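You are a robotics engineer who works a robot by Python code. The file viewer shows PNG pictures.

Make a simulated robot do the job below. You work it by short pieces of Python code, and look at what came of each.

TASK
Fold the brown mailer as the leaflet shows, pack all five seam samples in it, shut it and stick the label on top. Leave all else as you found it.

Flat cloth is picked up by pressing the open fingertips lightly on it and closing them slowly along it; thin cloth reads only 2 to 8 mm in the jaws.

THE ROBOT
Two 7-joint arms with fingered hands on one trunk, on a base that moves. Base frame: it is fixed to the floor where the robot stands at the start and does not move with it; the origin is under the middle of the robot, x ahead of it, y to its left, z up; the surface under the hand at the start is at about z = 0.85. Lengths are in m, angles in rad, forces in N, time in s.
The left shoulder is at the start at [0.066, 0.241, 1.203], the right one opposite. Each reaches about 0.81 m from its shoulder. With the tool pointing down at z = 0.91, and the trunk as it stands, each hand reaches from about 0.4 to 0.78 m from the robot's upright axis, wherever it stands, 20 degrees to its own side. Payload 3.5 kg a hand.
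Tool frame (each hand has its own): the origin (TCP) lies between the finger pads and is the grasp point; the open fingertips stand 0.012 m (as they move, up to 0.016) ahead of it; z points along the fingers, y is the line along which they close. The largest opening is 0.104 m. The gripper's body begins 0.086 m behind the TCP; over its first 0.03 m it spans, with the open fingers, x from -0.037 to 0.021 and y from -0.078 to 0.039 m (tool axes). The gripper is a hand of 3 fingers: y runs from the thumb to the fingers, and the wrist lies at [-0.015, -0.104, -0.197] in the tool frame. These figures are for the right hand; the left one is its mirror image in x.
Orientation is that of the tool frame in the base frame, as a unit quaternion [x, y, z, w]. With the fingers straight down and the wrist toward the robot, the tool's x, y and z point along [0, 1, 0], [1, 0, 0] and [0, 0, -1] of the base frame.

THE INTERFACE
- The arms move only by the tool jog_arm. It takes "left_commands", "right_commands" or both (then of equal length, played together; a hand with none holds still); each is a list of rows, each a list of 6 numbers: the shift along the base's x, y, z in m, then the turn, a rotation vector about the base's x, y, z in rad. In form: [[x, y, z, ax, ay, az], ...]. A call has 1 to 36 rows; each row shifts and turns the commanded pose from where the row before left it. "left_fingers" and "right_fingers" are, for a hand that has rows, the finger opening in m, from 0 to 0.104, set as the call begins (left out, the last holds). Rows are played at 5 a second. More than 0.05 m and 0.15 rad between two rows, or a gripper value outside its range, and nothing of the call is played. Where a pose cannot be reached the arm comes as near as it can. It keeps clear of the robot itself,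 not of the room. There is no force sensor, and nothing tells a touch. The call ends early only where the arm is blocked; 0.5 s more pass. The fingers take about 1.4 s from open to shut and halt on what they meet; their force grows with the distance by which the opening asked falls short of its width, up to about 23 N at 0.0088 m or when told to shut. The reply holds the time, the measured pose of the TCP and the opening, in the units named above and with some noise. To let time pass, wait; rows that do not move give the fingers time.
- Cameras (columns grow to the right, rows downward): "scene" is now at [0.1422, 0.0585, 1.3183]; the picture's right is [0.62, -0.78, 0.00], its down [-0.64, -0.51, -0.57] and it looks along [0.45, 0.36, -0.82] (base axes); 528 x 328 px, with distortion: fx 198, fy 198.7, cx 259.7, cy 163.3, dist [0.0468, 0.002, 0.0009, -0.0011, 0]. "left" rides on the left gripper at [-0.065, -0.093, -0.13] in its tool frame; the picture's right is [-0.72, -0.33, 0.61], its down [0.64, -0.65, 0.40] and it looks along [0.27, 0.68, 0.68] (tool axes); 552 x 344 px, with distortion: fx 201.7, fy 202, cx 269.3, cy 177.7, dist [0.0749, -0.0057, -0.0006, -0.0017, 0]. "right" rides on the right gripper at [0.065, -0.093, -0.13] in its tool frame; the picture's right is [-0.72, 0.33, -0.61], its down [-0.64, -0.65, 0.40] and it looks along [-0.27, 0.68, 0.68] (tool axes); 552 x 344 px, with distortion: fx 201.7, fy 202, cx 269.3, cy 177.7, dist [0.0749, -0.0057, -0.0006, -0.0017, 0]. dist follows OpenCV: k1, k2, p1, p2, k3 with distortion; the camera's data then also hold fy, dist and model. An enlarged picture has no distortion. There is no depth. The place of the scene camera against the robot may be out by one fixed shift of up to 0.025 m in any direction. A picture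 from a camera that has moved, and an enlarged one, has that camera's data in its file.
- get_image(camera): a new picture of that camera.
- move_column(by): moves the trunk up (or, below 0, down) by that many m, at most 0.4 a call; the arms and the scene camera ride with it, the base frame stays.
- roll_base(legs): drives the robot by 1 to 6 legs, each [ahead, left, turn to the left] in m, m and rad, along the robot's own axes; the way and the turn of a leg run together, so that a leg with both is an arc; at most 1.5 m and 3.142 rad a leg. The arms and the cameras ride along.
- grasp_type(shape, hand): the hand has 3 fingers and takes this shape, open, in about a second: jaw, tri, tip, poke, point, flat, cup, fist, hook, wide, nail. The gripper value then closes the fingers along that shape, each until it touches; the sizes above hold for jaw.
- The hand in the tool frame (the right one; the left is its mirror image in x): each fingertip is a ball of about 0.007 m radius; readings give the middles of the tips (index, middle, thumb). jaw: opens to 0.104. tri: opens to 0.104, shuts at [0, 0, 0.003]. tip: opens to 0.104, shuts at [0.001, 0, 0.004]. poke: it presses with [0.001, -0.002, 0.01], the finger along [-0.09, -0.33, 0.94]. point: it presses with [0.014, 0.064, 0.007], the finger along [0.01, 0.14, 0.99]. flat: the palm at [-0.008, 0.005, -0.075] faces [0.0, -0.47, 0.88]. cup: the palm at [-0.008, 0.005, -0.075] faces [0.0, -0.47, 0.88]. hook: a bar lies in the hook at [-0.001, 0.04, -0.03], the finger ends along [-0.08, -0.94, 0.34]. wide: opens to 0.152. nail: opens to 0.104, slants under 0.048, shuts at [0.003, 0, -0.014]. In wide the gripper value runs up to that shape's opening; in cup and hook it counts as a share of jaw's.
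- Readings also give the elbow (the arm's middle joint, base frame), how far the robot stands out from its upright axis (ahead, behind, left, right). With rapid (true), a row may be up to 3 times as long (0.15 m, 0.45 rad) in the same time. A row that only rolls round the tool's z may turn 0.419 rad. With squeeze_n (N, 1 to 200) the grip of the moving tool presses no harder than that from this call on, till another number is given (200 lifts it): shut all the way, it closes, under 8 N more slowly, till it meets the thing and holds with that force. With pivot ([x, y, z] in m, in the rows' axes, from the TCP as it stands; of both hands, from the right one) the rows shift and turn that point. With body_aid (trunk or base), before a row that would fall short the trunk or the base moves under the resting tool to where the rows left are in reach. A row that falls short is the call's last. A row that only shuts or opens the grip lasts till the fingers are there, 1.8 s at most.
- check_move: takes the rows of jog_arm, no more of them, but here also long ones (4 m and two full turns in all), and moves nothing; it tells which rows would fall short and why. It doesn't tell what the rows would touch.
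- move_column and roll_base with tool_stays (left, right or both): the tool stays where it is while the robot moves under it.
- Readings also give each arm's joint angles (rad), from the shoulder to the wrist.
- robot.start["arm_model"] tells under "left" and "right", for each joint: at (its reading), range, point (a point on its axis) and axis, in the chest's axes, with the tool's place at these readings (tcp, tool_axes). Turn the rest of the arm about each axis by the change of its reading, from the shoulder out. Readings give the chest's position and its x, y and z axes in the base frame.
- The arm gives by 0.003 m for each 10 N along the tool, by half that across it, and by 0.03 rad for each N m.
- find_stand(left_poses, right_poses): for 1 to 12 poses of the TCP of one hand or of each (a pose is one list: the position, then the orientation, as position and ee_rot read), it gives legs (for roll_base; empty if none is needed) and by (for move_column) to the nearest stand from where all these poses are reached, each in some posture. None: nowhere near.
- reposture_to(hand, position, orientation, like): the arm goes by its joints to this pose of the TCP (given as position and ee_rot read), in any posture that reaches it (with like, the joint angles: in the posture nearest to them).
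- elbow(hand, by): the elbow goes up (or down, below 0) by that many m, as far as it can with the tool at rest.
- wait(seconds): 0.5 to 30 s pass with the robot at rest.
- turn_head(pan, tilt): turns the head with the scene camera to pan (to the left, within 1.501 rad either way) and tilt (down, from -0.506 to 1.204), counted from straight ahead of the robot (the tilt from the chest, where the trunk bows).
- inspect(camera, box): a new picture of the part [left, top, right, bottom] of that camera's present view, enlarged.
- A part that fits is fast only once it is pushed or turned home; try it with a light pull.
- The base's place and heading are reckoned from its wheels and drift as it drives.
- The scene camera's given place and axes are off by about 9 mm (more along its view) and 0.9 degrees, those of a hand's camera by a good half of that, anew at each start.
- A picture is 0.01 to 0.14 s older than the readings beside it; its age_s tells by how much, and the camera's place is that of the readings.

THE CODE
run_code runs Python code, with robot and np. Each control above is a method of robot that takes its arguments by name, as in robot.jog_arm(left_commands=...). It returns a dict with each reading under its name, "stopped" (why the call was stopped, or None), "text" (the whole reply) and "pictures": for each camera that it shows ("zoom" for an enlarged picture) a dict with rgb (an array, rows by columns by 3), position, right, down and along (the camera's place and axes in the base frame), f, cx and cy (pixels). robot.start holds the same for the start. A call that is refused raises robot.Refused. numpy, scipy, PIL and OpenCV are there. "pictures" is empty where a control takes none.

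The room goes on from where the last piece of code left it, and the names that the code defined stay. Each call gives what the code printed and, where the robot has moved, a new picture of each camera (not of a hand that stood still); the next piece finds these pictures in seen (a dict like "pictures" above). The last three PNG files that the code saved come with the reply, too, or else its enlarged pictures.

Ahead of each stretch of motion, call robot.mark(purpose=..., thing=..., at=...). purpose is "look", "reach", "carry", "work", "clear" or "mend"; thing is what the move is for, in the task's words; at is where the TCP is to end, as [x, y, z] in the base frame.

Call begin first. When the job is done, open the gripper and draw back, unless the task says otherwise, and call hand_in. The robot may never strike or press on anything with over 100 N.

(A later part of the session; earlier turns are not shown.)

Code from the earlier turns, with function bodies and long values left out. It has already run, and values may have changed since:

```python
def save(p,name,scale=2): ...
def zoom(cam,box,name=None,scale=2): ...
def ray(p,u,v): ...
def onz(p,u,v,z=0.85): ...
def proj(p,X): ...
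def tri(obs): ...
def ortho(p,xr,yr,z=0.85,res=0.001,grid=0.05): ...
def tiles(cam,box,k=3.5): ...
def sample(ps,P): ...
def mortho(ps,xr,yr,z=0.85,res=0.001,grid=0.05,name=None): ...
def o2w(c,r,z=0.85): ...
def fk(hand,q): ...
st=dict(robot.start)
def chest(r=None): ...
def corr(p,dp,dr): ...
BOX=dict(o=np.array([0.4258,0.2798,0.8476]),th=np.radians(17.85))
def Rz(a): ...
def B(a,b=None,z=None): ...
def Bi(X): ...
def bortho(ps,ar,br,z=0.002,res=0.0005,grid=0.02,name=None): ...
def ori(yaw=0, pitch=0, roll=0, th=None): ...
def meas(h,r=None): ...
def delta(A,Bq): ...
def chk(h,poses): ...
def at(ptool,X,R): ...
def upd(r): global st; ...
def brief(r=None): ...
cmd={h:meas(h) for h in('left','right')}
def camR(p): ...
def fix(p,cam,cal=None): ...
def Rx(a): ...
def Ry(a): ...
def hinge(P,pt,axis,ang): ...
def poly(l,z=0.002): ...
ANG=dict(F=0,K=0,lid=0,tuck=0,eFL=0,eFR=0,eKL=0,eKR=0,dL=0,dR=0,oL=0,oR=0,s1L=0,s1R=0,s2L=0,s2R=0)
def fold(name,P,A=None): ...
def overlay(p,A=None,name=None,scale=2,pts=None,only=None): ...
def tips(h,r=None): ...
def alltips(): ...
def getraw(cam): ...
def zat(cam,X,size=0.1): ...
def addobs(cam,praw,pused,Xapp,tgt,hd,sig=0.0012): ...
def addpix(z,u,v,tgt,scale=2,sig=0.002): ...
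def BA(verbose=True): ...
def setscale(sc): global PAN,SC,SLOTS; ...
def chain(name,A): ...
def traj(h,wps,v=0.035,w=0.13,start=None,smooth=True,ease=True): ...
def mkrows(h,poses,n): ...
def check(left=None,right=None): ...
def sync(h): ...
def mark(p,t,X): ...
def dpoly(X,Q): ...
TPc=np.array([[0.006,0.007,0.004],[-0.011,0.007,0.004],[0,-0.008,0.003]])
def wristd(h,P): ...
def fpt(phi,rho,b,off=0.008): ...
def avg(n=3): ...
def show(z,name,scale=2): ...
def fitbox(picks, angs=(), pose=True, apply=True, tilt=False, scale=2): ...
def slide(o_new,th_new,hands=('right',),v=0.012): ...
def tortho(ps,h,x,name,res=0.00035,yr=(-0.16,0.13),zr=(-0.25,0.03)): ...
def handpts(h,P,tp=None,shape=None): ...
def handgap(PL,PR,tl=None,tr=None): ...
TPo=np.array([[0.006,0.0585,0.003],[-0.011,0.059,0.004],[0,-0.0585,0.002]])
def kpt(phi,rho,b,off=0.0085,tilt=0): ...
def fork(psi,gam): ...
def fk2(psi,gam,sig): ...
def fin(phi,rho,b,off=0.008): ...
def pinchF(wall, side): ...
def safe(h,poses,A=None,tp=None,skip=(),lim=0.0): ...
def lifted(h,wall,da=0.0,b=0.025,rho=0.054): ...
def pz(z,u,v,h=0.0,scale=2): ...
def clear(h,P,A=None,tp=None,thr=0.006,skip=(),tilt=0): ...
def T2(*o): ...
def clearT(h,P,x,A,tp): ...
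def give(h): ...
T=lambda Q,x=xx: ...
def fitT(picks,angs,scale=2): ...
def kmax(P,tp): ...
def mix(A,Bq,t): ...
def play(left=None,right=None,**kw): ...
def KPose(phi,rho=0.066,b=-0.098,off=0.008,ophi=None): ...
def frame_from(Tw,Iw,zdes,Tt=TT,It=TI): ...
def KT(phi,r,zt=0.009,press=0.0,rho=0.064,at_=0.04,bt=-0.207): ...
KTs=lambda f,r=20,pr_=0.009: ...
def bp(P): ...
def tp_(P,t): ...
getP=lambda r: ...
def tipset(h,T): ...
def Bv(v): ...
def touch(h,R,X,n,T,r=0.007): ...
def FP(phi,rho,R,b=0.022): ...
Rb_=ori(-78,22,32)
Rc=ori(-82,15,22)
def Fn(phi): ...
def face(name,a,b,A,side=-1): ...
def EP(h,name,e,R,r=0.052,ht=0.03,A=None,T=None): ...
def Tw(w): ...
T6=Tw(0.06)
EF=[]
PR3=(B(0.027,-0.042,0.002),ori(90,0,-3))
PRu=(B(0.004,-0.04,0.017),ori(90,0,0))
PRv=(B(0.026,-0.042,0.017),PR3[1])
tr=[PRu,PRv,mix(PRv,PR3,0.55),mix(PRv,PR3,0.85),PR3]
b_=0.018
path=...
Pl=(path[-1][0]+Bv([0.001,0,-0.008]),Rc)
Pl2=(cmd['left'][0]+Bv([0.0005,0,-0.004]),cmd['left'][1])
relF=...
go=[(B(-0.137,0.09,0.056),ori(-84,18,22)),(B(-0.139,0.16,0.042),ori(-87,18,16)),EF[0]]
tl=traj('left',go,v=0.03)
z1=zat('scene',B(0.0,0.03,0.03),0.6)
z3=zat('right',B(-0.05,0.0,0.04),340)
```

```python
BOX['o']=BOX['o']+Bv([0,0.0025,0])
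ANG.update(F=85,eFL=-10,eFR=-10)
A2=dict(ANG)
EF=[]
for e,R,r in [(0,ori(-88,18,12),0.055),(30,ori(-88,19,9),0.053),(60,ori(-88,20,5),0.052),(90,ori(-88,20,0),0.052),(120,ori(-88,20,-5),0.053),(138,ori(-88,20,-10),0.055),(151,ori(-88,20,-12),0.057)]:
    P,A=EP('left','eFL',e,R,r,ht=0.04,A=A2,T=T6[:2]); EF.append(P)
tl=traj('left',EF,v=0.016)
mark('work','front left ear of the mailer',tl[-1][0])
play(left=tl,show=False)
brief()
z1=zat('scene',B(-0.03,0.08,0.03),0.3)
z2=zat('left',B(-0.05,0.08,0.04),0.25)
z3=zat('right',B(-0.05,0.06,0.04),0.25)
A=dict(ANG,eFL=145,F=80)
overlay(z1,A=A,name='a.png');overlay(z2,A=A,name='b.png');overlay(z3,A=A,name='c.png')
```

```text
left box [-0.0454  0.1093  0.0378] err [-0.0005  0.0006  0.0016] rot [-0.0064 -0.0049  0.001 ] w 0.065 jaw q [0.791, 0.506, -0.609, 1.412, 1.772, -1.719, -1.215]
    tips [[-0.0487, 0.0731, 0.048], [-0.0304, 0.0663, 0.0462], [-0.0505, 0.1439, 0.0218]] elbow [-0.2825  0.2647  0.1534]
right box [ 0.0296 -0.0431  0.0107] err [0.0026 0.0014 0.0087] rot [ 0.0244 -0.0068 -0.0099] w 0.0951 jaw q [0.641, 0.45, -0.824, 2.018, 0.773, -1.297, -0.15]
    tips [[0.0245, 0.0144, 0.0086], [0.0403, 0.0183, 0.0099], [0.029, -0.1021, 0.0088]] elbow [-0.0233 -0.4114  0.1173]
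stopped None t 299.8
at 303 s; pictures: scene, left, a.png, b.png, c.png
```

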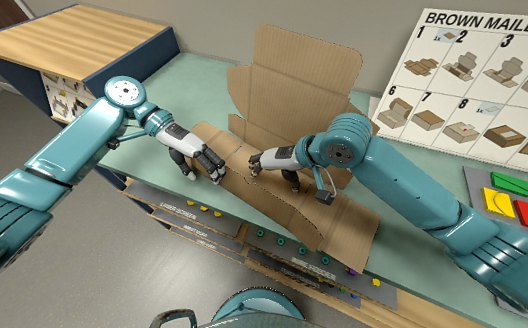

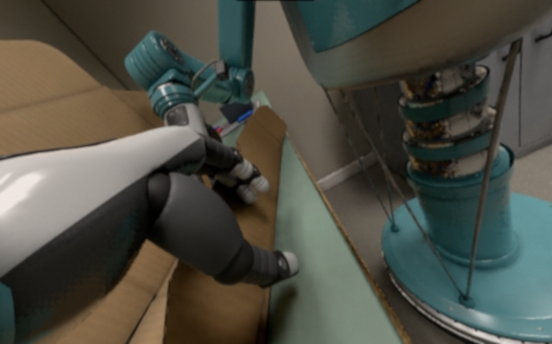

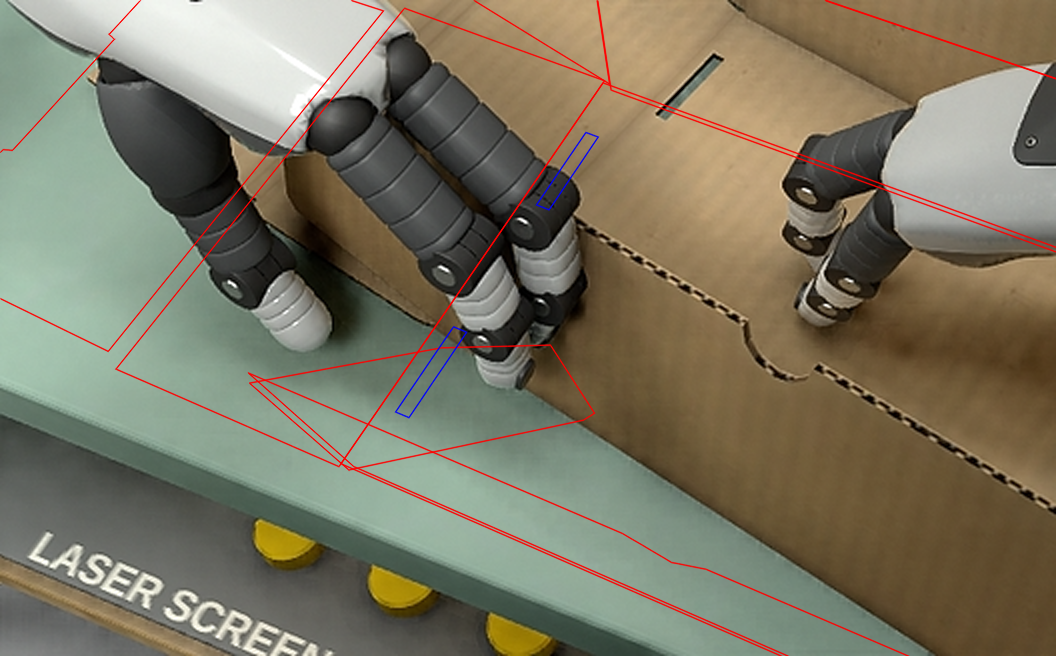

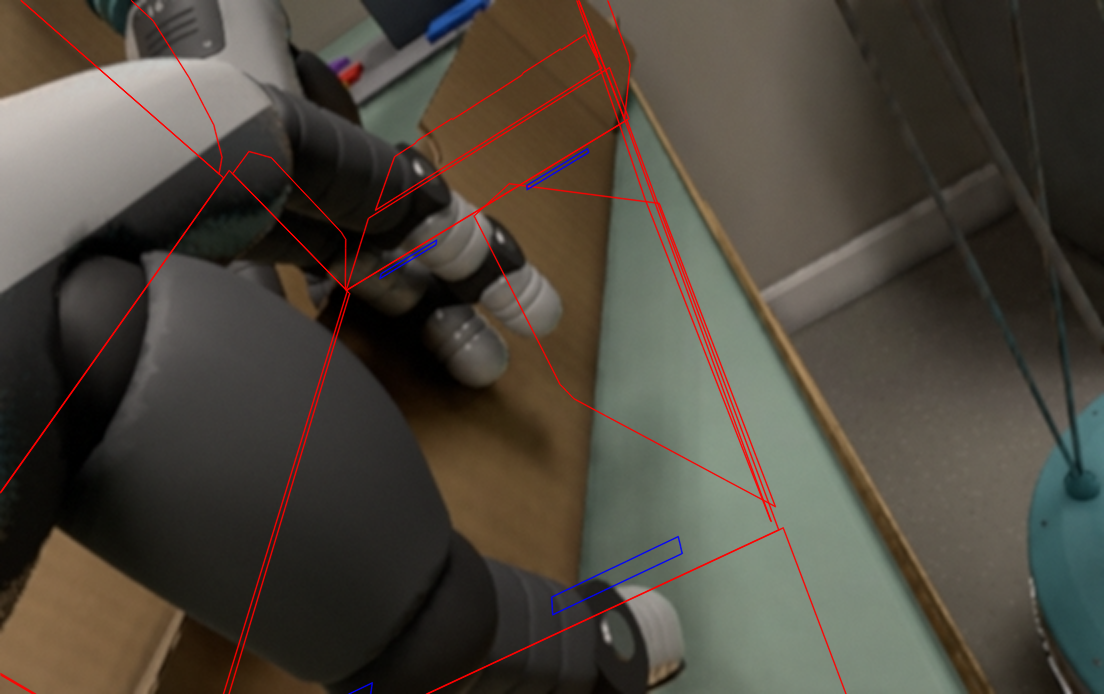

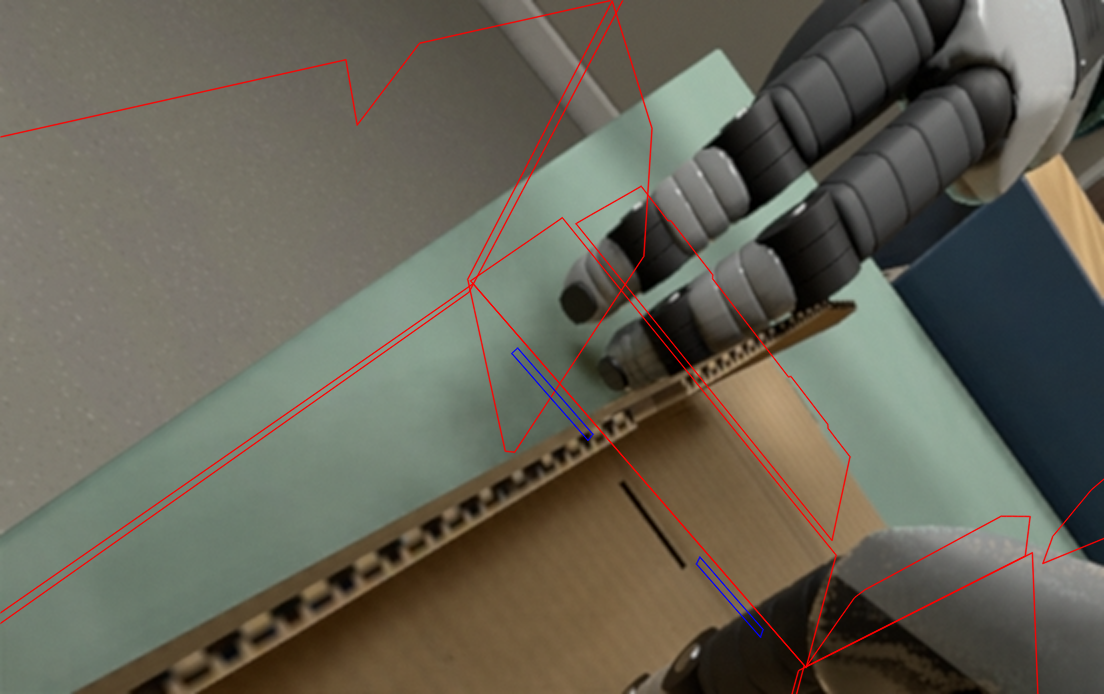

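```python
z1=zat('scene',B(0.02,0.0,0.03),0.68); show(z1,'a.png')
z3=zat('right',B(-0.05,0.0,0.04),340); show(z3,'c.png')
z2=zat('left',B(-0.03,0.1,0.04),340); show(z2,'b.png')
```

```text
at 309 s; pictures: a.png, c.png, b.png
```

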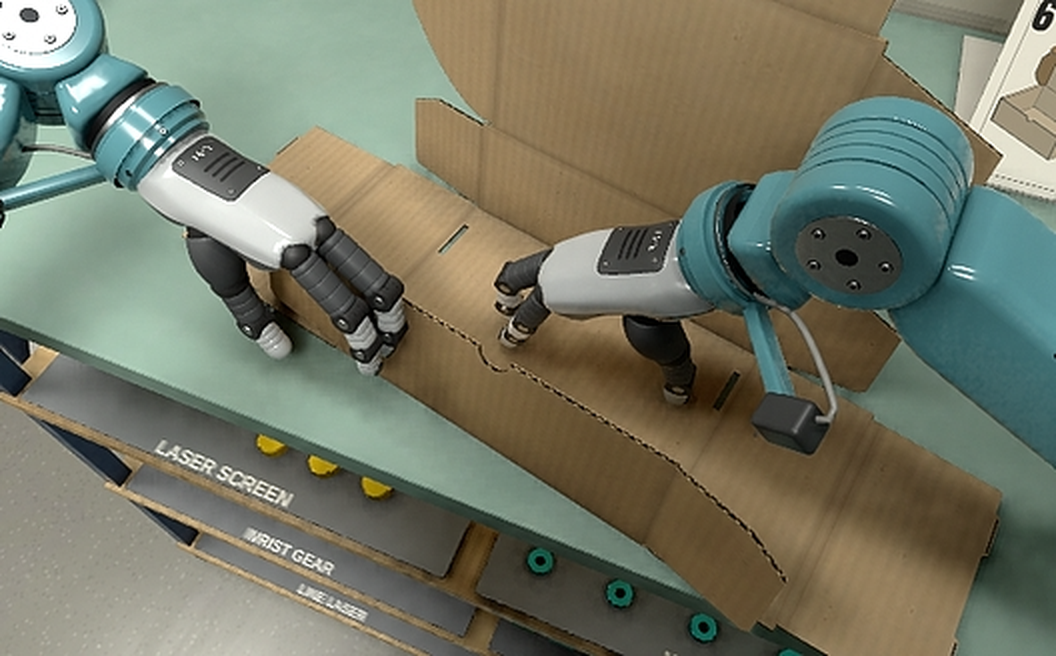

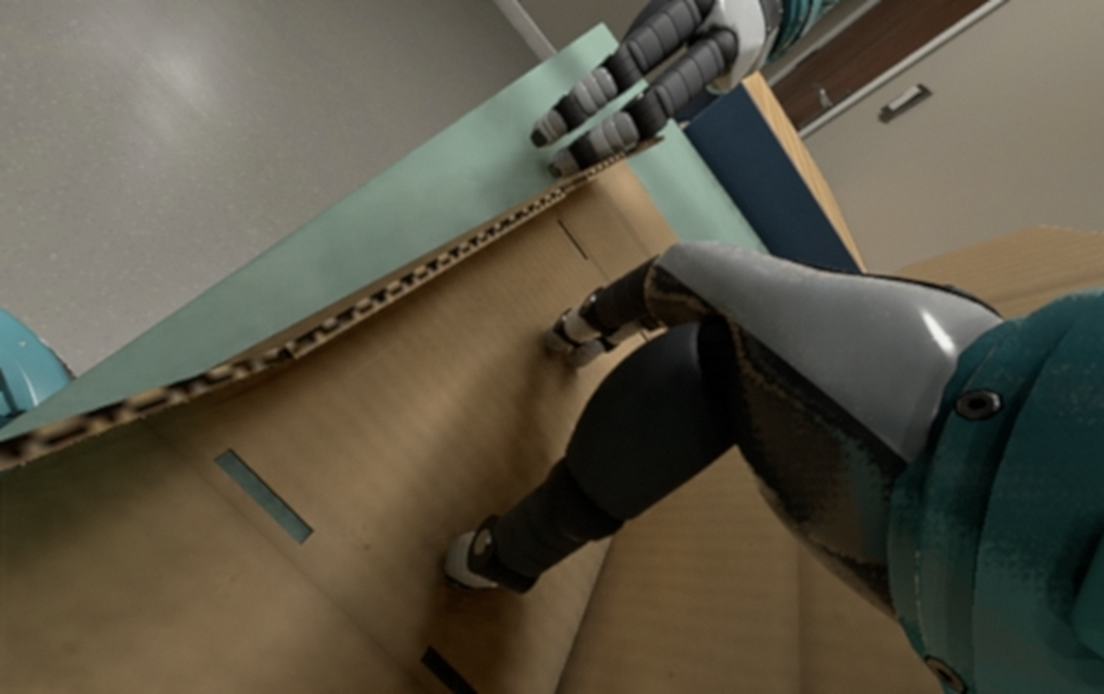

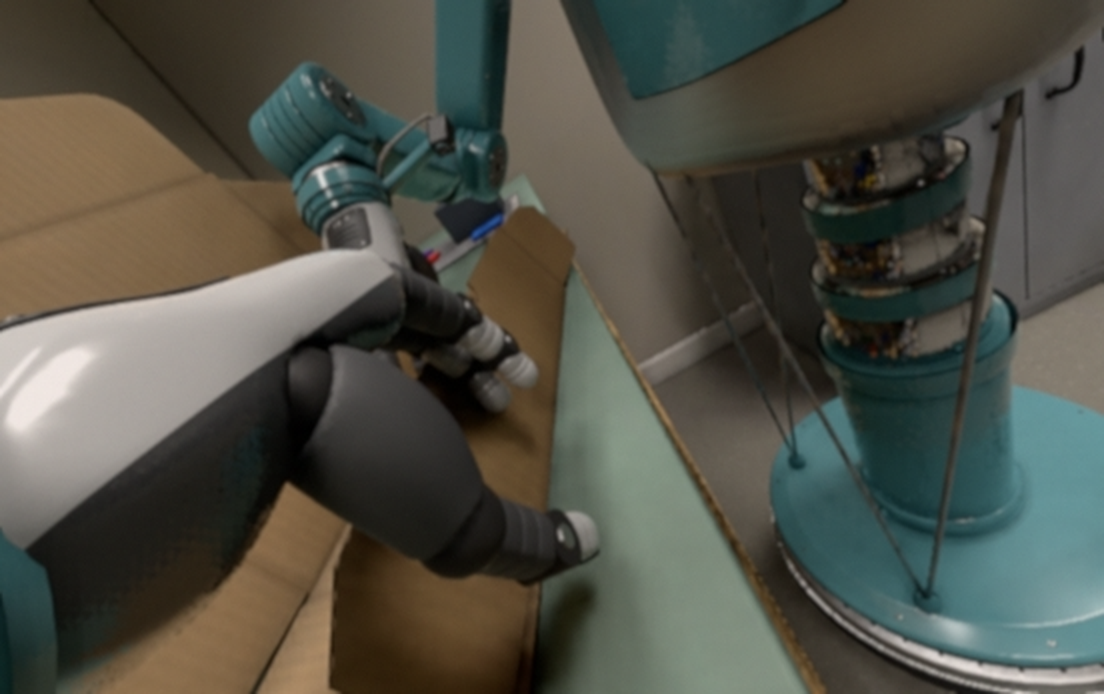

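```python
pk=[(z1,453,240,'base',40.8,112.6),(z1,727,390,'base',40.8,-112.6),(z1,318,127,'iL',71.5,281.5),(z1,1002,494,'iR',71.5,-281.5),(z3,264,496,'base',-40.8,-112.6),(z3,572,239,'base',-40.8,112.6)]
fitbox(pk)
ANG['F']=105
pk2=[(z1,479,344,'F',-155.5,11),(z1,513,365,'F',-155.5,-11),(z1,787,581,'eFR',-138,-189),(z3,663,136,'eFL',-138,189),(z1,416,99,'eKL',138,189)]
fitbox(pk2,angs=('F','eFL','eFR','eKL'),pose=False)
print(BOX,ANG)
overlay(z1,name='a.png');overlay(z2,name='b.png');overlay(z3,name='c.png')
brief()
```

```text
move [ 0.027  -0.0111] turn -10.31  {} res mm [0.6 1.6 1.9 1.  1.6 2. ]
move [106.0083  -0.1341] turn None  {'F': 106.0, 'eFL': -0.1, 'eFR': -10.3, 'eKL': -15.2} res mm [1.9 0.3 0.9 4.5 0.4]
{'o': array([0.3904, 0.272 , 0.8514]), 'th': np.float64(-0.2533950065892959)} {'F': 106.00832448559107, 'K': 87.5, 'lid': -5, 'tuck': 0, 'eFL': -0.13413155487164197, 'eFR': -10.303741750482343, 'eKL': -15.154772546371149, 'eKR': -11.55455637557131, 'dL': 0, 'dR': 0, 'oL': 0, 'oR': 0, 's1L': 0, 's1R': 0, 's2L': 0, 's2R': 0}
left box [-0.0928  0.1055  0.0378] err [-0.0006  0.0005  0.0016] rot [-0.0055 -0.0059  0.001 ] w 0.065 jaw q [0.791, 0.506, -0.609, 1.412, 1.772, -1.719, -1.215]
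    tips [[-0.0896, 0.0693, 0.048], [-0.0704, 0.0659, 0.0462], [-0.104, 0.1386, 0.0218]] elbow [-0.3539  0.216   0.1534]
right box [ 0.0083 -0.031   0.0107] err [0.0023 0.0019 0.0087] rot [ 0.0253 -0.0023 -0.0099] w 0.0951 jaw q [0.641, 0.45, -0.824, 2.018, 0.773, -1.297, -0.15]
    tips [[-0.0071, 0.0246, 0.0086], [0.0078, 0.0313, 0.0099], [0.0182, -0.0892, 0.0088]] elbow [ 0.022  -0.4029  0.1173]
stopped None t 299.8
at 309 s; pictures: a.png, b.png, c.png
```

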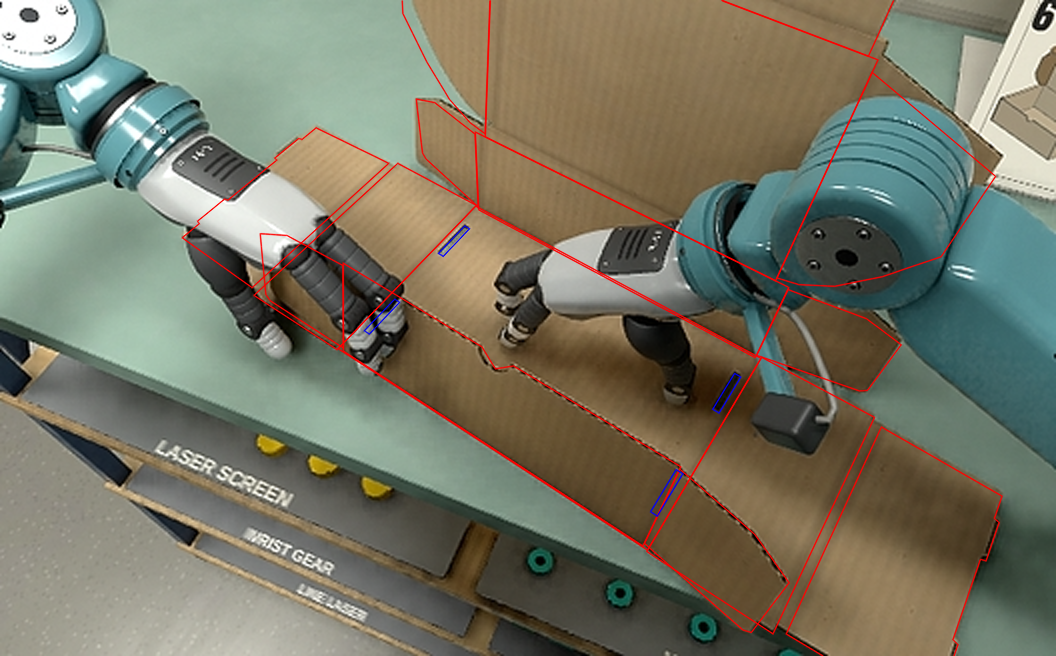

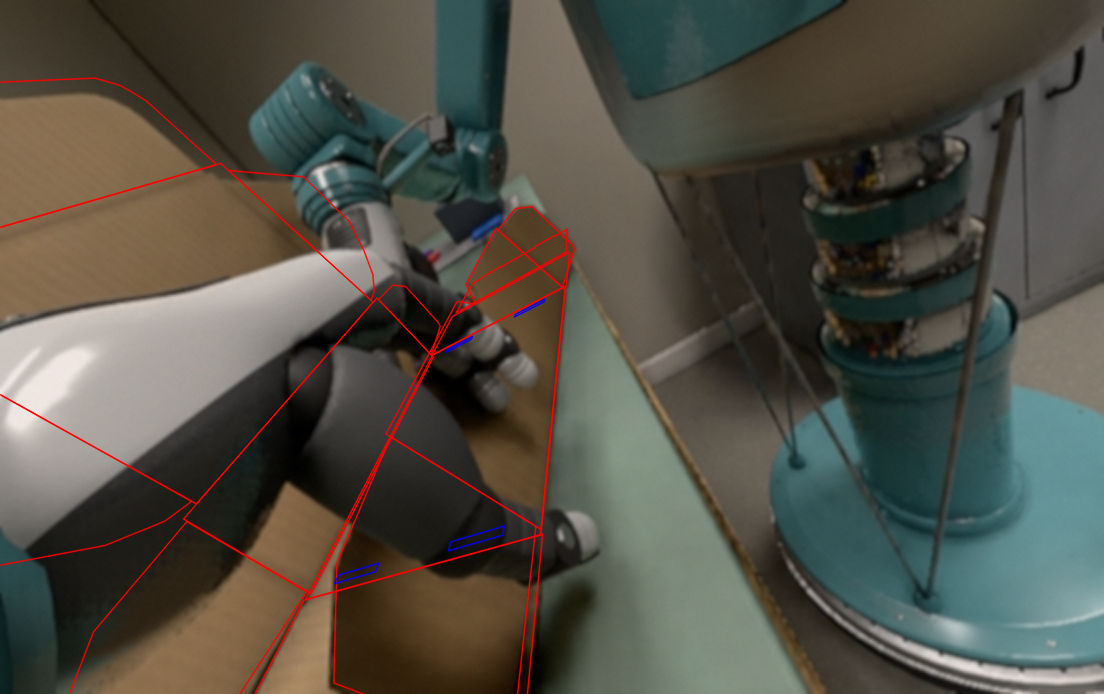

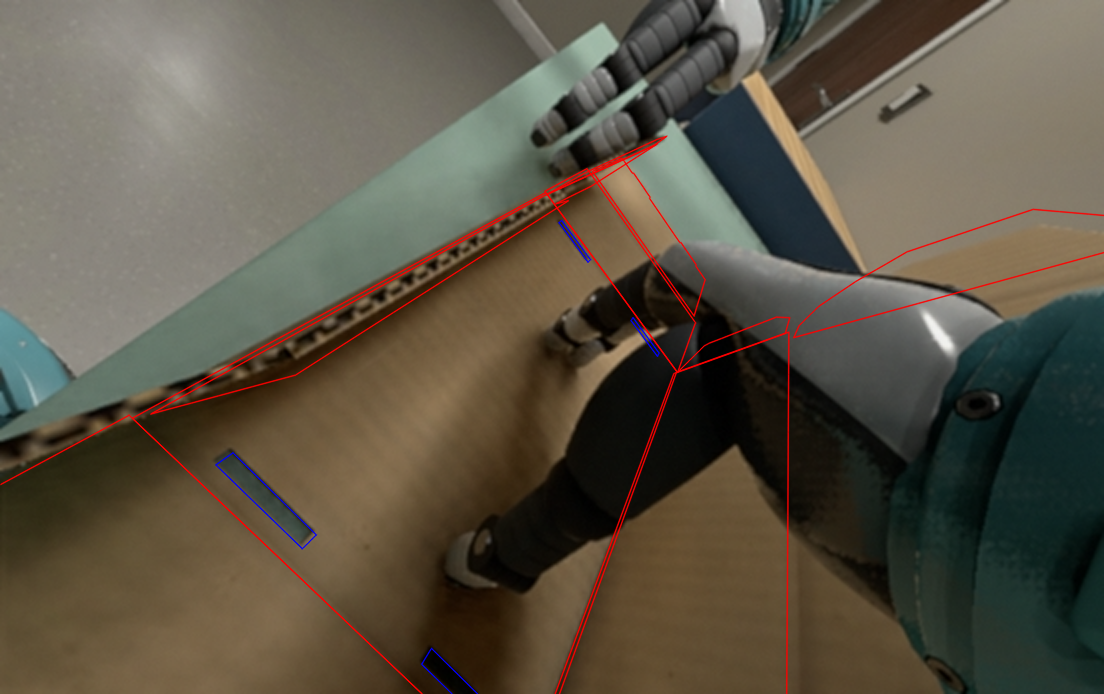

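```python
pk2=[(z1,886,41,'lid',305.5,-108),(z1,1000,155,'dR',274,-177),(z1,416,99,'eKL',138,189),(z1,900,346,'eKR',138,-189),(z1,486,124,'K',155.5,108),(z3,1037,227,'dL',274,177),(z2,205,176,'lid',305.5,-108)]
fitbox(pk2[:5],angs=('K','lid','eKL','eKR'),pose=False)
A2=dict(ANG,F=86,eFL=-8)
Tl=tipset('left',TPc)
EF=[]
spec=[(-26,ori(-90,14,22),0.060,0.018),(0,ori(-90,14,22),0.060,0.018),(22,ori(-90,20,20),0.060,0.019),(45,ori(-90,28,15),0.059,0.020),(68,ori(-90,33,8),0.058,0.022),(90,ori(-90,35,0),0.057,0.024),(115,ori(-90,33,-8),0.057,0.024),(135,ori(-90,28,-15),0.058,0.022),(150,ori(-90,24,-18),0.060,0.021)]
for e,R,r,ht in spec:
    P,A=EP('left','eFL',e,R,r,ht=ht,A=A2); EF.append(P)
    print(e,bp(P)[0],Bi(P[0]+(P[1]@Tl.T).T)[:,2].round(4),round(wristd('left',P),3),clear('left',P,A,tp=Tl,thr=0.008),handgap(P,cmd['right'],Tl,TPo))
```

```text
move [81.9214 -4.1288] turn None  {'K': 81.9, 'lid': -4.1, 'eKL': -11.4, 'eKR': -6.6} res mm [1.8 1.6 0.1 0.7 5.7]
-26 [-0.119, 0.166, 0.0184] [0.0142 0.0205 0.014 ] 0.447 {'thumb/eFL': 0.003, 'finger/eFL': 0.005} (0.154, 'finger', 'finger')
0 [-0.0972, 0.178, 0.02] [0.0157 0.0221 0.0155] 0.468 {'finger/eFL': 0.003} (0.152, 'finger', 'finger')
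22 [-0.0745, 0.1806, 0.0223] [0.019  0.0248 0.0171] 0.507 {'finger/eFL': 0.002} (0.147, 'finger', 'finger')
45 [-0.0509, 0.1727, 0.0247] [0.023  0.0274 0.0186] 0.549 {'finger/eFL': 0.0} (0.135, 'finger', 'finger')
68 [-0.0323, 0.155, 0.028] [0.0276 0.03   0.0212] 0.574 {'finger/eFL': -0.0} (0.116, 'finger', 'finger')
90 [-0.0231, 0.1312, 0.0307] [0.0315 0.0315 0.0237] 0.582 {'finger/eFL': 0.001} (0.093, 'finger', 'finger')
115 [-0.0219, 0.1083, 0.0311] [0.0324 0.0301 0.0243] 0.578 {'finger/eFL': 0.001} (0.07, 'finger', 'finger')
135 [-0.0271, 0.0889, 0.0292] [0.0305 0.0261 0.023 ] 0.569 {'finger/eFL': 0.002} (0.05, 'finger', 'finger')
150 [-0.0352, 0.0746, 0.0279] [0.029  0.0237 0.0222] 0.557 {'finger/eFL': 0.003} (0.035, 'finger', 'finger')
at 309 s; pictures: none, as the robot has not moved
```

```python
EF=[]
spec=[(-26,ori(-82,14,22),0.060,0.018),(0,ori(-82,14,22),0.060,0.018),(22,ori(-80,20,20),0.060,0.019),(48,ori(-78,28,15),0.059,0.020),(68,ori(-76,33,8),0.058,0.022),(90,ori(-76,35,0),0.057,0.024),(115,ori(-78,33,-8),0.057,0.024),(135,ori(-80,28,-15),0.058,0.022),(150,ori(-82,24,-18),0.060,0.021)]
for e,R,r,ht in spec:
    P,A=EP('left','eFL',e,R,r,ht=ht,A=A2); EF.append(P)
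    print(e,round(wristd('left',P),3),clear('left',P,A,tp=Tl,thr=0.004))
go=[(B(-0.122,0.118,0.036),ori(-80,18,2)),(B(-0.13,0.152,0.024),ori(-82,15,17)),EF[0]]
tl=traj('left',go,v=0.025)
for p in tl: print(bp(p)[0],clear('left',p,A2,tp=Tl,thr=0.006))
mark('mend','front left ear of the mailer',EF[0][0])
play(left=tl,lf=0.0,show=False)
tl=traj('left',EF[1:4],v=0.013)
mark('work','front left ear of the mailer',tl[-1][0])
play(left=tl,show=False)
brief()
z1=zat('scene',B(-0.03,0.08,0.03),0.36)
z3=zat('right',B(-0.05,0.1,0.04),0.3)
A=dict(A2,eFL=48,F=88)
overlay(z1,A=A,name='a.png');overlay(z3,A=A,name='c.png')
```

```text
-26 0.428 {}
0 0.449 {'finger/eFL': 0.003}
22 0.482 {'finger/eFL': 0.001}
48 0.519 {'finger/eFL': -0.001}
68 0.536 {'finger/eFL': -0.001}
90 0.546 {'finger/eFL': 0.0}
115 0.548 {'finger/eFL': 0.001}
135 0.545 {'finger/eFL': 0.002}
150 0.539 {'finger/eFL': 0.003}
[-0.102, 0.1064, 0.0362] {'finger/F': -0.01}
[-0.1179, 0.1124, 0.0361] {}
[-0.1235, 0.1238, 0.0352] {}
[-0.1274, 0.1399, 0.0294] {}
[-0.1288, 0.1558, 0.0223] {}
[-0.1203, 0.1651, 0.0184] {}
left box [-0.0507  0.1703  0.0271] err [-0.0026  0.0005  0.0021] rot [ 0.0003 -0.0038 -0.0018] w 0.0 jaw q [0.798, 0.487, -0.464, 1.143, 1.808, -1.686, -1.836]
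    tips [[-0.0547, 0.1646, 0.0236], [-0.0402, 0.1715, 0.0271], [-0.0498, 0.1734, 0.0243]] elbow [-0.3528  0.2206  0.1529]
right box [ 0.0075 -0.0304  0.0114] err [0.0015 0.0025 0.0094] rot [0.0203 0.0007 0.    ] w 0.0919 jaw q [0.646, 0.447, -0.829, 2.014, 0.78, -1.302, -0.157]
    tips [[-0.0084, 0.025, 0.009], [0.008, 0.0293, 0.0091], [0.0165, -0.0855, 0.0092]] elbow [ 0.0233 -0.4045  0.1194]
stopped None t 314.0
at 316 s; pictures: scene, left, a.png, c.png
```

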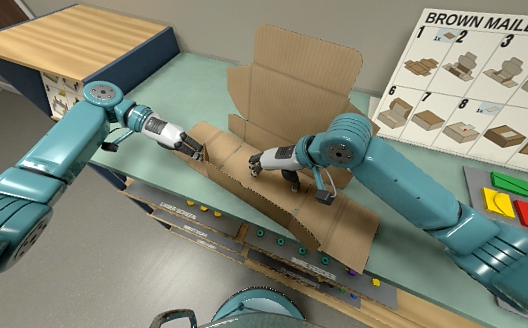

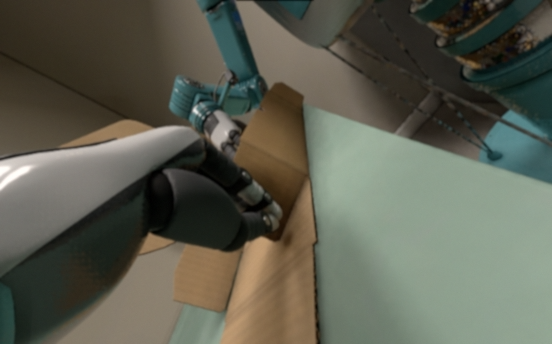

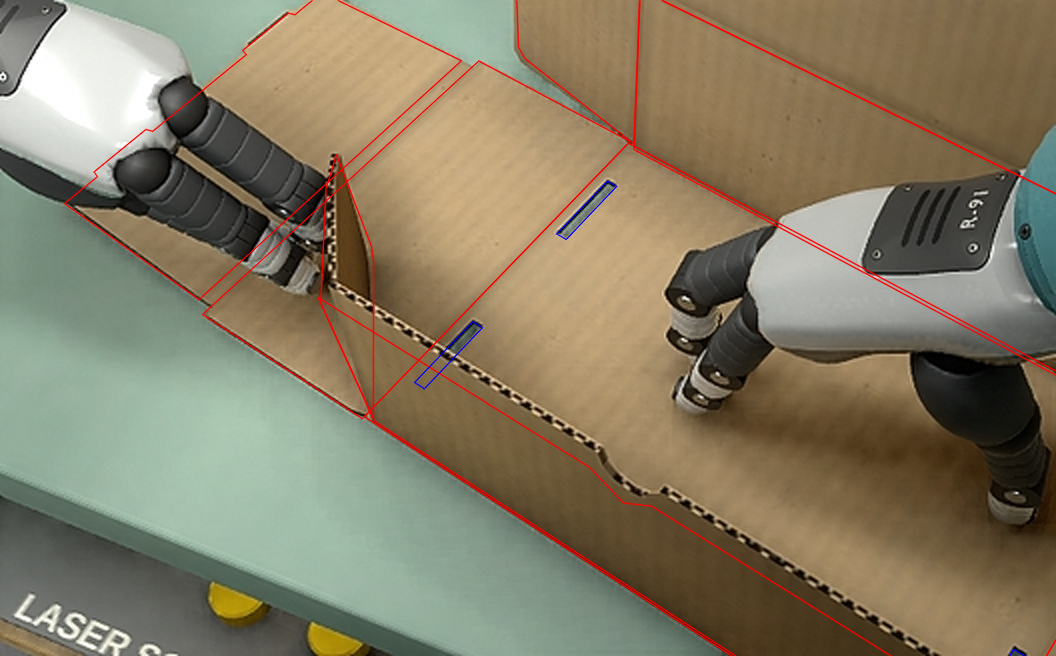

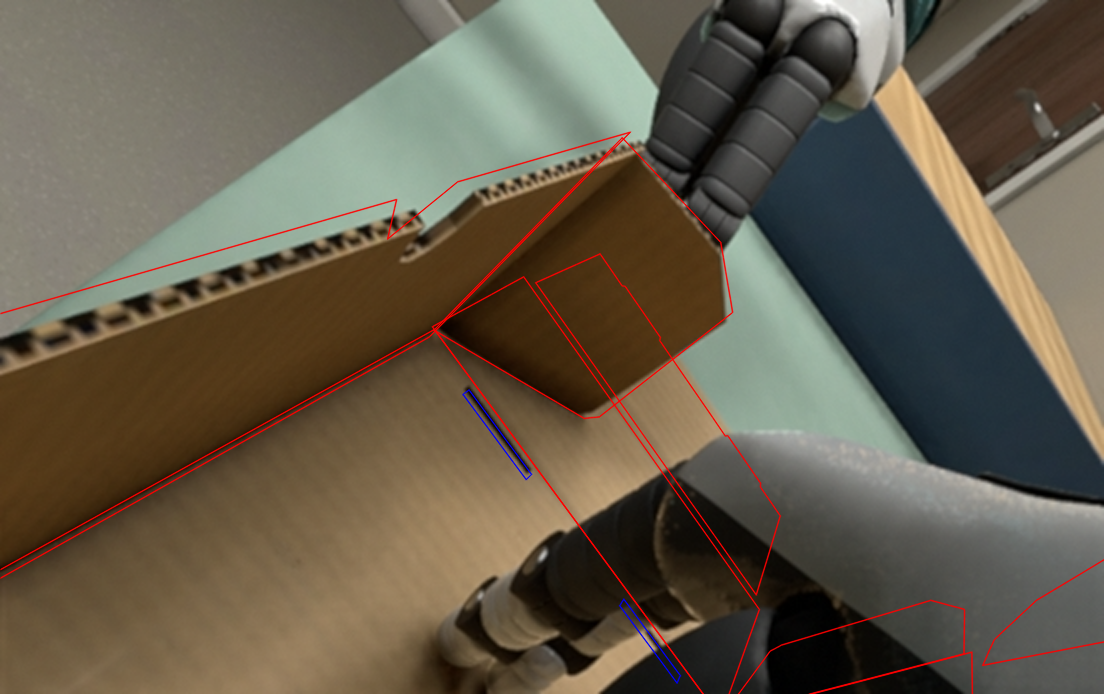

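```python
tl=traj('left',EF[4:],v=0.014)
mark('work','front left ear of the mailer',tl[-1][0])
play(left=tl,show=False)
brief()
z1=zat('scene',B(-0.03,0.08,0.03),0.3)
z3=zat('right',B(-0.05,0.08,0.04),0.25)
z2=zat('left',B(-0.05,0.08,0.04),0.25)
A=dict(A2,eFL=145,F=82)
overlay(z1,A=A,name='a.png');overlay(z3,A=A,name='c.png');overlay(z2,A=A,name='b.png')
```

```text
left box [-0.0379  0.0725  0.0303] err [-0.002  -0.0018  0.0024] rot [-0.0014 -0.0013 -0.0007] w 0.0 jaw q [0.965, 0.267, -0.714, 1.005, 1.756, -1.777, -1.29]
    tips [[-0.0435, 0.067, 0.0298], [-0.0291, 0.0729, 0.0245], [-0.0385, 0.0755, 0.0274]] elbow [-0.2743  0.1826  0.1702]
right box [ 0.0074 -0.0304  0.0113] err [0.0015 0.0025 0.0093] rot [ 0.0168 -0.0021 -0.0021] w 0.0919 jaw q [0.649, 0.445, -0.829, 2.014, 0.78, -1.307, -0.152]
    tips [[-0.0084, 0.025, 0.0087], [0.0081, 0.0293, 0.0088], [0.0179, -0.0858, 0.0094]] elbow [ 0.0233 -0.4045  0.1194]
stopped None t 319.4
at 323 s; pictures: scene, left, a.png, c.png, b.png
```

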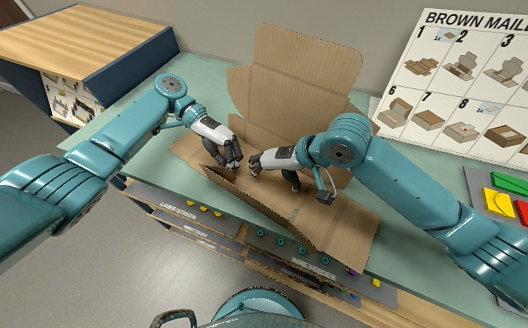

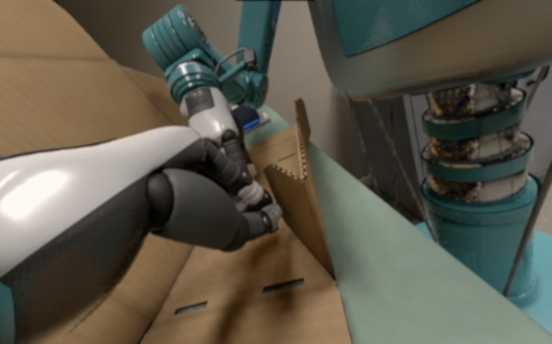

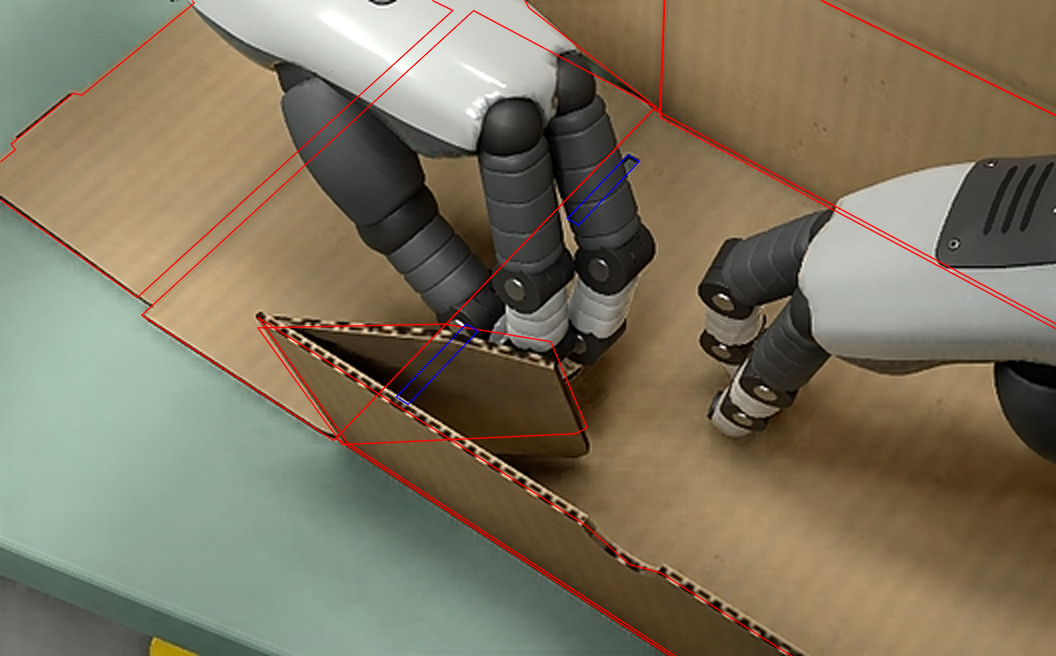

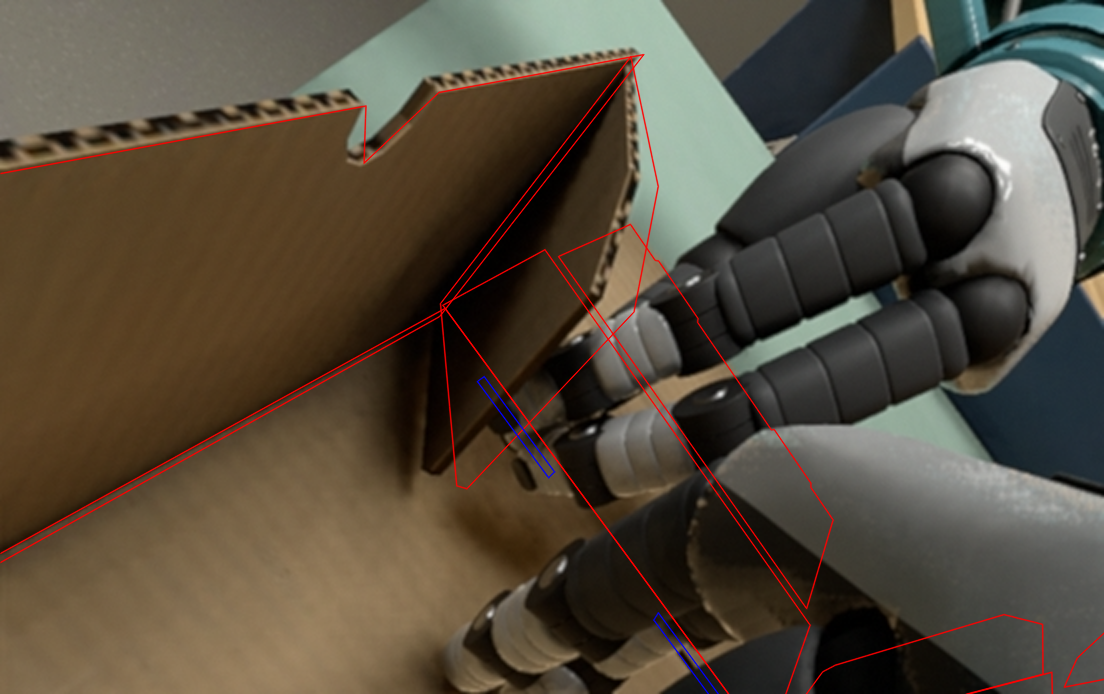

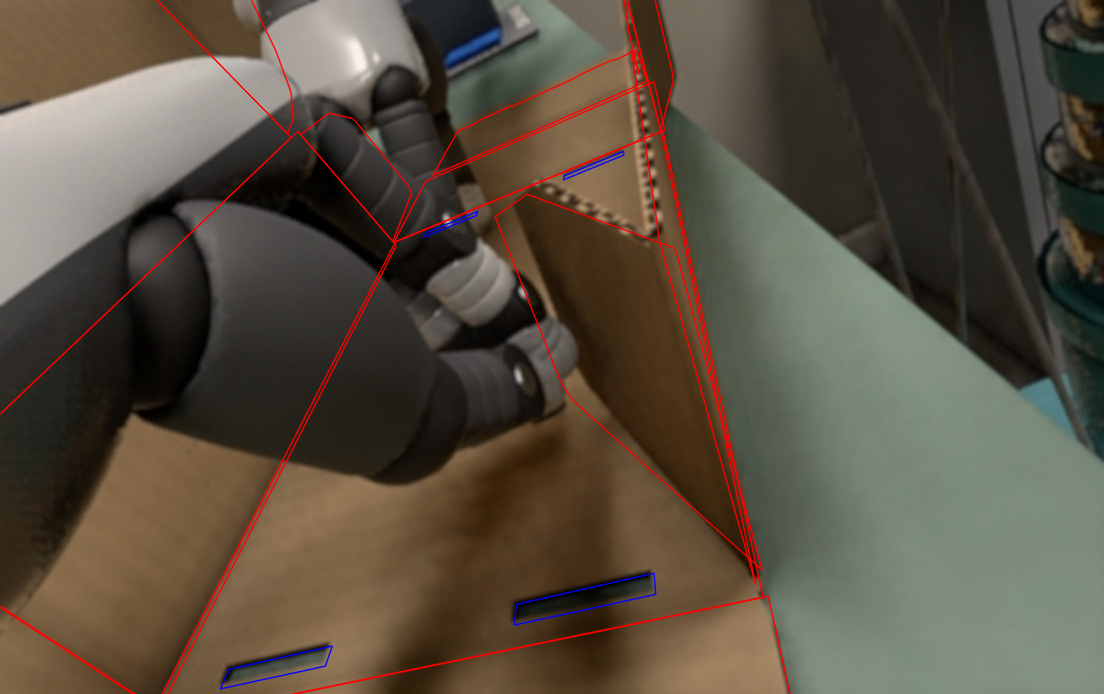

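```python
A3=dict(ANG,F=85,eFL=85,K=84)
def score(h,name,e,yaw,pitch,roll,w,A0,r=0.06,ht=0.019,other=None):
    R=ori(yaw,pitch,roll); T=Tw(w); Th=tipset(h,T)
    P,A=EP(h,name,e,R,r,ht=ht,A=A0,T=T[:2] if w>0 else T)
    d=wristd(h,P)
    zt=Bi(P[0]+(P[1]@Th.T).T)[:,2]
    zmin=min(zt[0]-0.009,zt[1]-0.009,zt[2]-0.012)
    if d>0.555 or d<0.26 or zmin<0.003: return None
    c=clear(h,P,A,tp=Th,thr=0.02)
    m=min([v for k,v in c.items() if not(k.endswith('/table') or k[-2:] in('oL','iL','oR','iR') or k.endswith('base'))]+[0.02])
    mo=min([v for k,v in c.items() if k!='finger/'+name and not(k.endswith('/table') or k[-2:] in('oL','iL','oR','iR') or k.endswith('base'))]+[0.02])
    return round(m,3),round(mo,3),round(d,3),round(zmin,3),P
for e in (-28,0,25,50):
    res=[]
    for yaw in (-5,-20,-35,-50):
      for pitch in (-10,0,10):
        for roll in (-40,-30,-20,-10):
            s=score('left','eKL',e,yaw,pitch,roll,0.05,A3)
            if s: res.append((s[0],s[1],s[2],s[3],yaw,pitch,roll))
    res.sort(key=lambda x:(-x[0],-x[1])); print(e,res[:7])
```

```text
-28 [(0.004, 0.007, 0.544, np.float64(0.004), -5, -10, -20), (0.002, 0.018, 0.553, np.float64(0.004), -20, 0, -20), (0.002, 0.004, 0.525, np.float64(0.006), -20, 0, -10), (0.001, 0.012, 0.516, np.float64(0.004), -5, 0, -20), (-0.002, -0.002, 0.495, np.float64(0.005), -5, 0, -10), (-0.005, -0.005, 0.547, np.float64(0.006), -20, -10, -10), (-0.01, -0.01, 0.522, np.float64(0.005), -5, -10, -10)]
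0 [(0.007, 0.02, 0.55, np.float64(0.006), -5, -10, -30), (0.006, 0.02, 0.525, np.float64(0.007), -5, -10, -20), (0.006, 0.008, 0.502, np.float64(0.008), -5, -10, -10), (0.006, 0.008, 0.53, np.float64(0.008), -20, -10, -10), (0.005, 0.02, 0.538, np.float64(0.007), -20, 0, -20), (0.004, 0.02, 0.547, np.float64(0.004), -5, 0, -40), (0.004, 0.02, 0.522, np.float64(0.006), -5, 0, -30)]
25 [(0.008, 0.02, 0.531, np.float64(0.008), -5, -10, -30), (0.007, 0.02, 0.506, np.float64(0.009), -5, -10, -20), (0.007, 0.02, 0.529, np.float64(0.007), -5, 0, -40), (0.007, 0.02, 0.549, np.float64(0.008), -20, 0, -30), (0.006, 0.02, 0.504, np.float64(0.008), -5, 0, -30), (0.006, 0.02, 0.541, np.float64(0.009), -20, -10, -20), (0.006, 0.016, 0.482, np.float64(0.011), -5, -10, -10)]
50 [(0.01, 0.02, 0.534, np.float64(0.009), -5, -10, -40), (0.009, 0.02, 0.506, np.float64(0.009), -5, 0, -40), (0.009, 0.02, 0.553, np.float64(0.009), -20, 0, -40), (0.008, 0.02, 0.508, np.float64(0.01), -5, -10, -30), (0.008, 0.02, 0.481, np.float64(0.006), -5, 10, -40), (0.008, 0.02, 0.532, np.float64(0.006), -20, 10, -40), (0.007, 0.02, 0.48, np.float64(0.01), -5, 0, -30)]
at 323 s; pictures: none, as the robot has not moved
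```

```python
T5=Tw(0.05); T5l=tipset('left',T5)
# release of the front ear, then out and round to the back ear
relE=[EP('left','eFL',e,R,r,ht=ht,A=A2)[0] for e,R,r,ht in [(125,ori(-79,30,-12),0.058,0.023),(98,ori(-74,28,-6),0.058,0.024),(70,ori(-66,22,-6),0.06,0.024)]]
EK=[]
for e,R,r,ht,w in [(-26,ori(-14,0,-20),0.061,0.019,.05),(0,ori(-14,0,-22),0.06,0.019,.05),(25,ori(-16,0,-25),0.06,0.019,.05),(48,ori(-24,3,-26),0.06,0.02,.05),(70,ori(-45,16,-16),0.059,0.022,0),(92,ori(-62,28,-2),0.058,0.024,0),(115,ori(-72,30,10),0.058,0.024,0),(135,ori(-78,27,17),0.058,0.022,0),(150,ori(-80,24,20),0.06,0.021,0)]:
    T=Tw(w)
    P,A=EP('left','eKL',e,R,r,ht=ht,A=A3,T=T[:2] if w>0 else TPc); EK.append(P)
    Th=tipset('left',T)
    print(e,bp(P)[0],Bi(P[0]+(P[1]@Th.T).T).round(3).tolist(),round(wristd('left',P),3),clear('left',P,A,tp=Th,thr=0.007),handgap(P,cmd['right'],Th,TPo))
go=[(B(0.015,0.198,0.03),ori(-40,10,-14)),(B(0.06,0.222,0.027),ori(-20,2,-19)),(B(0.088,0.2,0.021),ori(-14,0,-20)),EK[0]]
tl=traj('left',go,start=relE[-1],v=0.028)
for p in tl: print(bp(p)[0],round(wristd('left',p),3),clear('left',p,A3,tp=T5l,thr=0.008), Bi(p[0]+(p[1]@T5l.T).T).round(3).tolist())
check(left=traj('left',relE)+tl+traj('left',EK[1:],start=EK[0]))
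```

```text
-26 [0.0823, 0.1727, 0.0208] [[0.112, 0.158, 0.019], [0.116, 0.174, 0.013], [0.051, 0.18, 0.018]] 0.538 {'finger/eKL': 0.002} (0.151, 'thumb', 'finger')
0 [0.0576, 0.1821, 0.0234] [[0.087, 0.168, 0.022], [0.091, 0.183, 0.016], [0.026, 0.189, 0.021]] 0.527 {'finger/eKL': 0.004} (0.157, 'finger', 'finger')
25 [0.0346, 0.1835, 0.0259] [[0.063, 0.168, 0.025], [0.068, 0.183, 0.018], [0.003, 0.191, 0.024]] 0.522 {'finger/eKL': 0.006} (0.147, 'finger', 'finger')
48 [0.0148, 0.1788, 0.0276] [[0.042, 0.16, 0.028], [0.048, 0.174, 0.021], [-0.015, 0.19, 0.024]] 0.521 {'finger/eKL': 0.006} (0.133, 'finger', 'finger')
70 [0.0268, 0.1525, 0.0313] [[0.028, 0.143, 0.031], [0.039, 0.154, 0.026], [0.021, 0.156, 0.027]] 0.525 {'finger/eKL': 0.0} (0.11, 'finger', 'finger')
92 [0.0179, 0.1309, 0.0333] [[0.016, 0.121, 0.033], [0.031, 0.129, 0.033], [0.015, 0.136, 0.028]] 0.525 {'finger/eKL': -0.004} (0.088, 'finger', 'finger')
115 [0.0183, 0.1056, 0.0328] [[0.015, 0.096, 0.032], [0.031, 0.101, 0.035], [0.018, 0.111, 0.027]] 0.52 {'finger/eKL': -0.0} (0.063, 'finger', 'finger')
135 [0.0239, 0.0885, 0.0301] [[0.02, 0.079, 0.028], [0.036, 0.083, 0.033], [0.024, 0.094, 0.025]] 0.514 {'thumb/eFL': 0.004, 'thenar/eFL': 0.003, 'finger/eKL': 0.002} (0.045, 'finger', 'finger')
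150 [0.0316, 0.0745, 0.0283] [[0.028, 0.066, 0.025], [0.043, 0.068, 0.031], [0.032, 0.081, 0.023]] 0.506 {'thenar/eFL': 0.0, 'finger/eKL': 0.003} (0.031, 'finger', 'finger')
[-0.0247, 0.1577, 0.0313] 0.515 {'finger/eFL': -0.001} [[-0.015, 0.128, 0.04], [0.0, 0.135, 0.037], [-0.04, 0.183, 0.018]]
[-0.0145, 0.1712, 0.0311] 0.518 {} [[-0.001, 0.142, 0.038], [0.013, 0.151, 0.035], [-0.033, 0.195, 0.019]]
[-0.0029, 0.1835, 0.0307] 0.521 {} [[0.014, 0.156, 0.036], [0.027, 0.167, 0.033], [-0.025, 0.205, 0.02]]
[0.01, 0.1944, 0.0302] 0.525 {} [[0.03, 0.169, 0.034], [0.041, 0.181, 0.03], [-0.014, 0.214, 0.022]]
[0.0245, 0.2043, 0.0296] 0.532 {} [[0.047, 0.181, 0.032], [0.057, 0.194, 0.027], [-0.003, 0.221, 0.023]]
[0.0409, 0.2142, 0.0287] 0.542 {} [[0.066, 0.194, 0.03], [0.074, 0.208, 0.025], [0.012, 0.228, 0.023]]
[0.0578, 0.2214, 0.0272] 0.551 {} [[0.085, 0.204, 0.027], [0.091, 0.219, 0.021], [0.027, 0.232, 0.024]]
[0.0807, 0.211, 0.0226] 0.559 {} [[0.11, 0.196, 0.021], [0.114, 0.211, 0.015], [0.049, 0.219, 0.02]]
[0.088, 0.1871, 0.0208] 0.55 {} [[0.117, 0.173, 0.019], [0.121, 0.188, 0.013], [0.056, 0.194, 0.018]]
[0.0823, 0.1727, 0.0208] 0.538 {} [[0.112, 0.158, 0.019], [0.116, 0.174, 0.013], [0.051, 0.18, 0.018]]
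left: every row is in reach
at 325 s; pictures: scene
```

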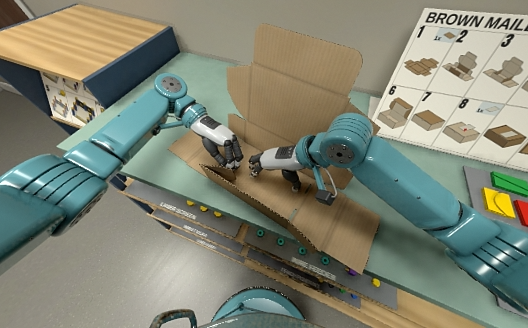

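```python
tl=traj('left',relE,v=0.022)
mark('clear','front left ear of the mailer',tl[-1][0])
play(left=tl,show=False)
tl=traj('left',go,v=0.026)
mark('reach','back left ear of the mailer',EK[0][0])
play(left=tl,lf=0.05,show=False)
z1=zat('scene',B(0.0,0.11,0.03),0.36)
z3=zat('right',B(0.0,0.12,0.04),0.4)
z2=zat('left',B(0.05,0.15,0.03),0.3)
overlay(z1,A=A3,name='a.png');overlay(z3,A=A3,name='c.png');overlay(z2,A=A3,name='b.png')
brief()
```

```text
left box [0.0794 0.1717 0.0233] err [-0.0029 -0.001   0.0025] rot [ 0.0043 -0.0051 -0.0006] w 0.0491 jaw q [1.056, 0.311, -0.73, 1.021, 1.306, -1.215, -0.396]
    tips [[0.1089, 0.1571, 0.0222], [0.1131, 0.1724, 0.0161], [0.0476, 0.1799, 0.0201]] elbow [-0.2741  0.2046  0.1942]
right box [ 0.0074 -0.0304  0.0114] err [0.0015 0.0025 0.0094] rot [ 0.0187 -0.0017 -0.    ] w 0.0919 jaw q [0.648, 0.445, -0.829, 2.012, 0.78, -1.306, -0.154]
    tips [[-0.0085, 0.025, 0.0089], [0.0079, 0.0293, 0.009], [0.0152, -0.0852, 0.0097]] elbow [ 0.0225 -0.4001  0.1196]
stopped None t 330.4
at 334 s; pictures: scene, left, a.png, c.png, b.png
```

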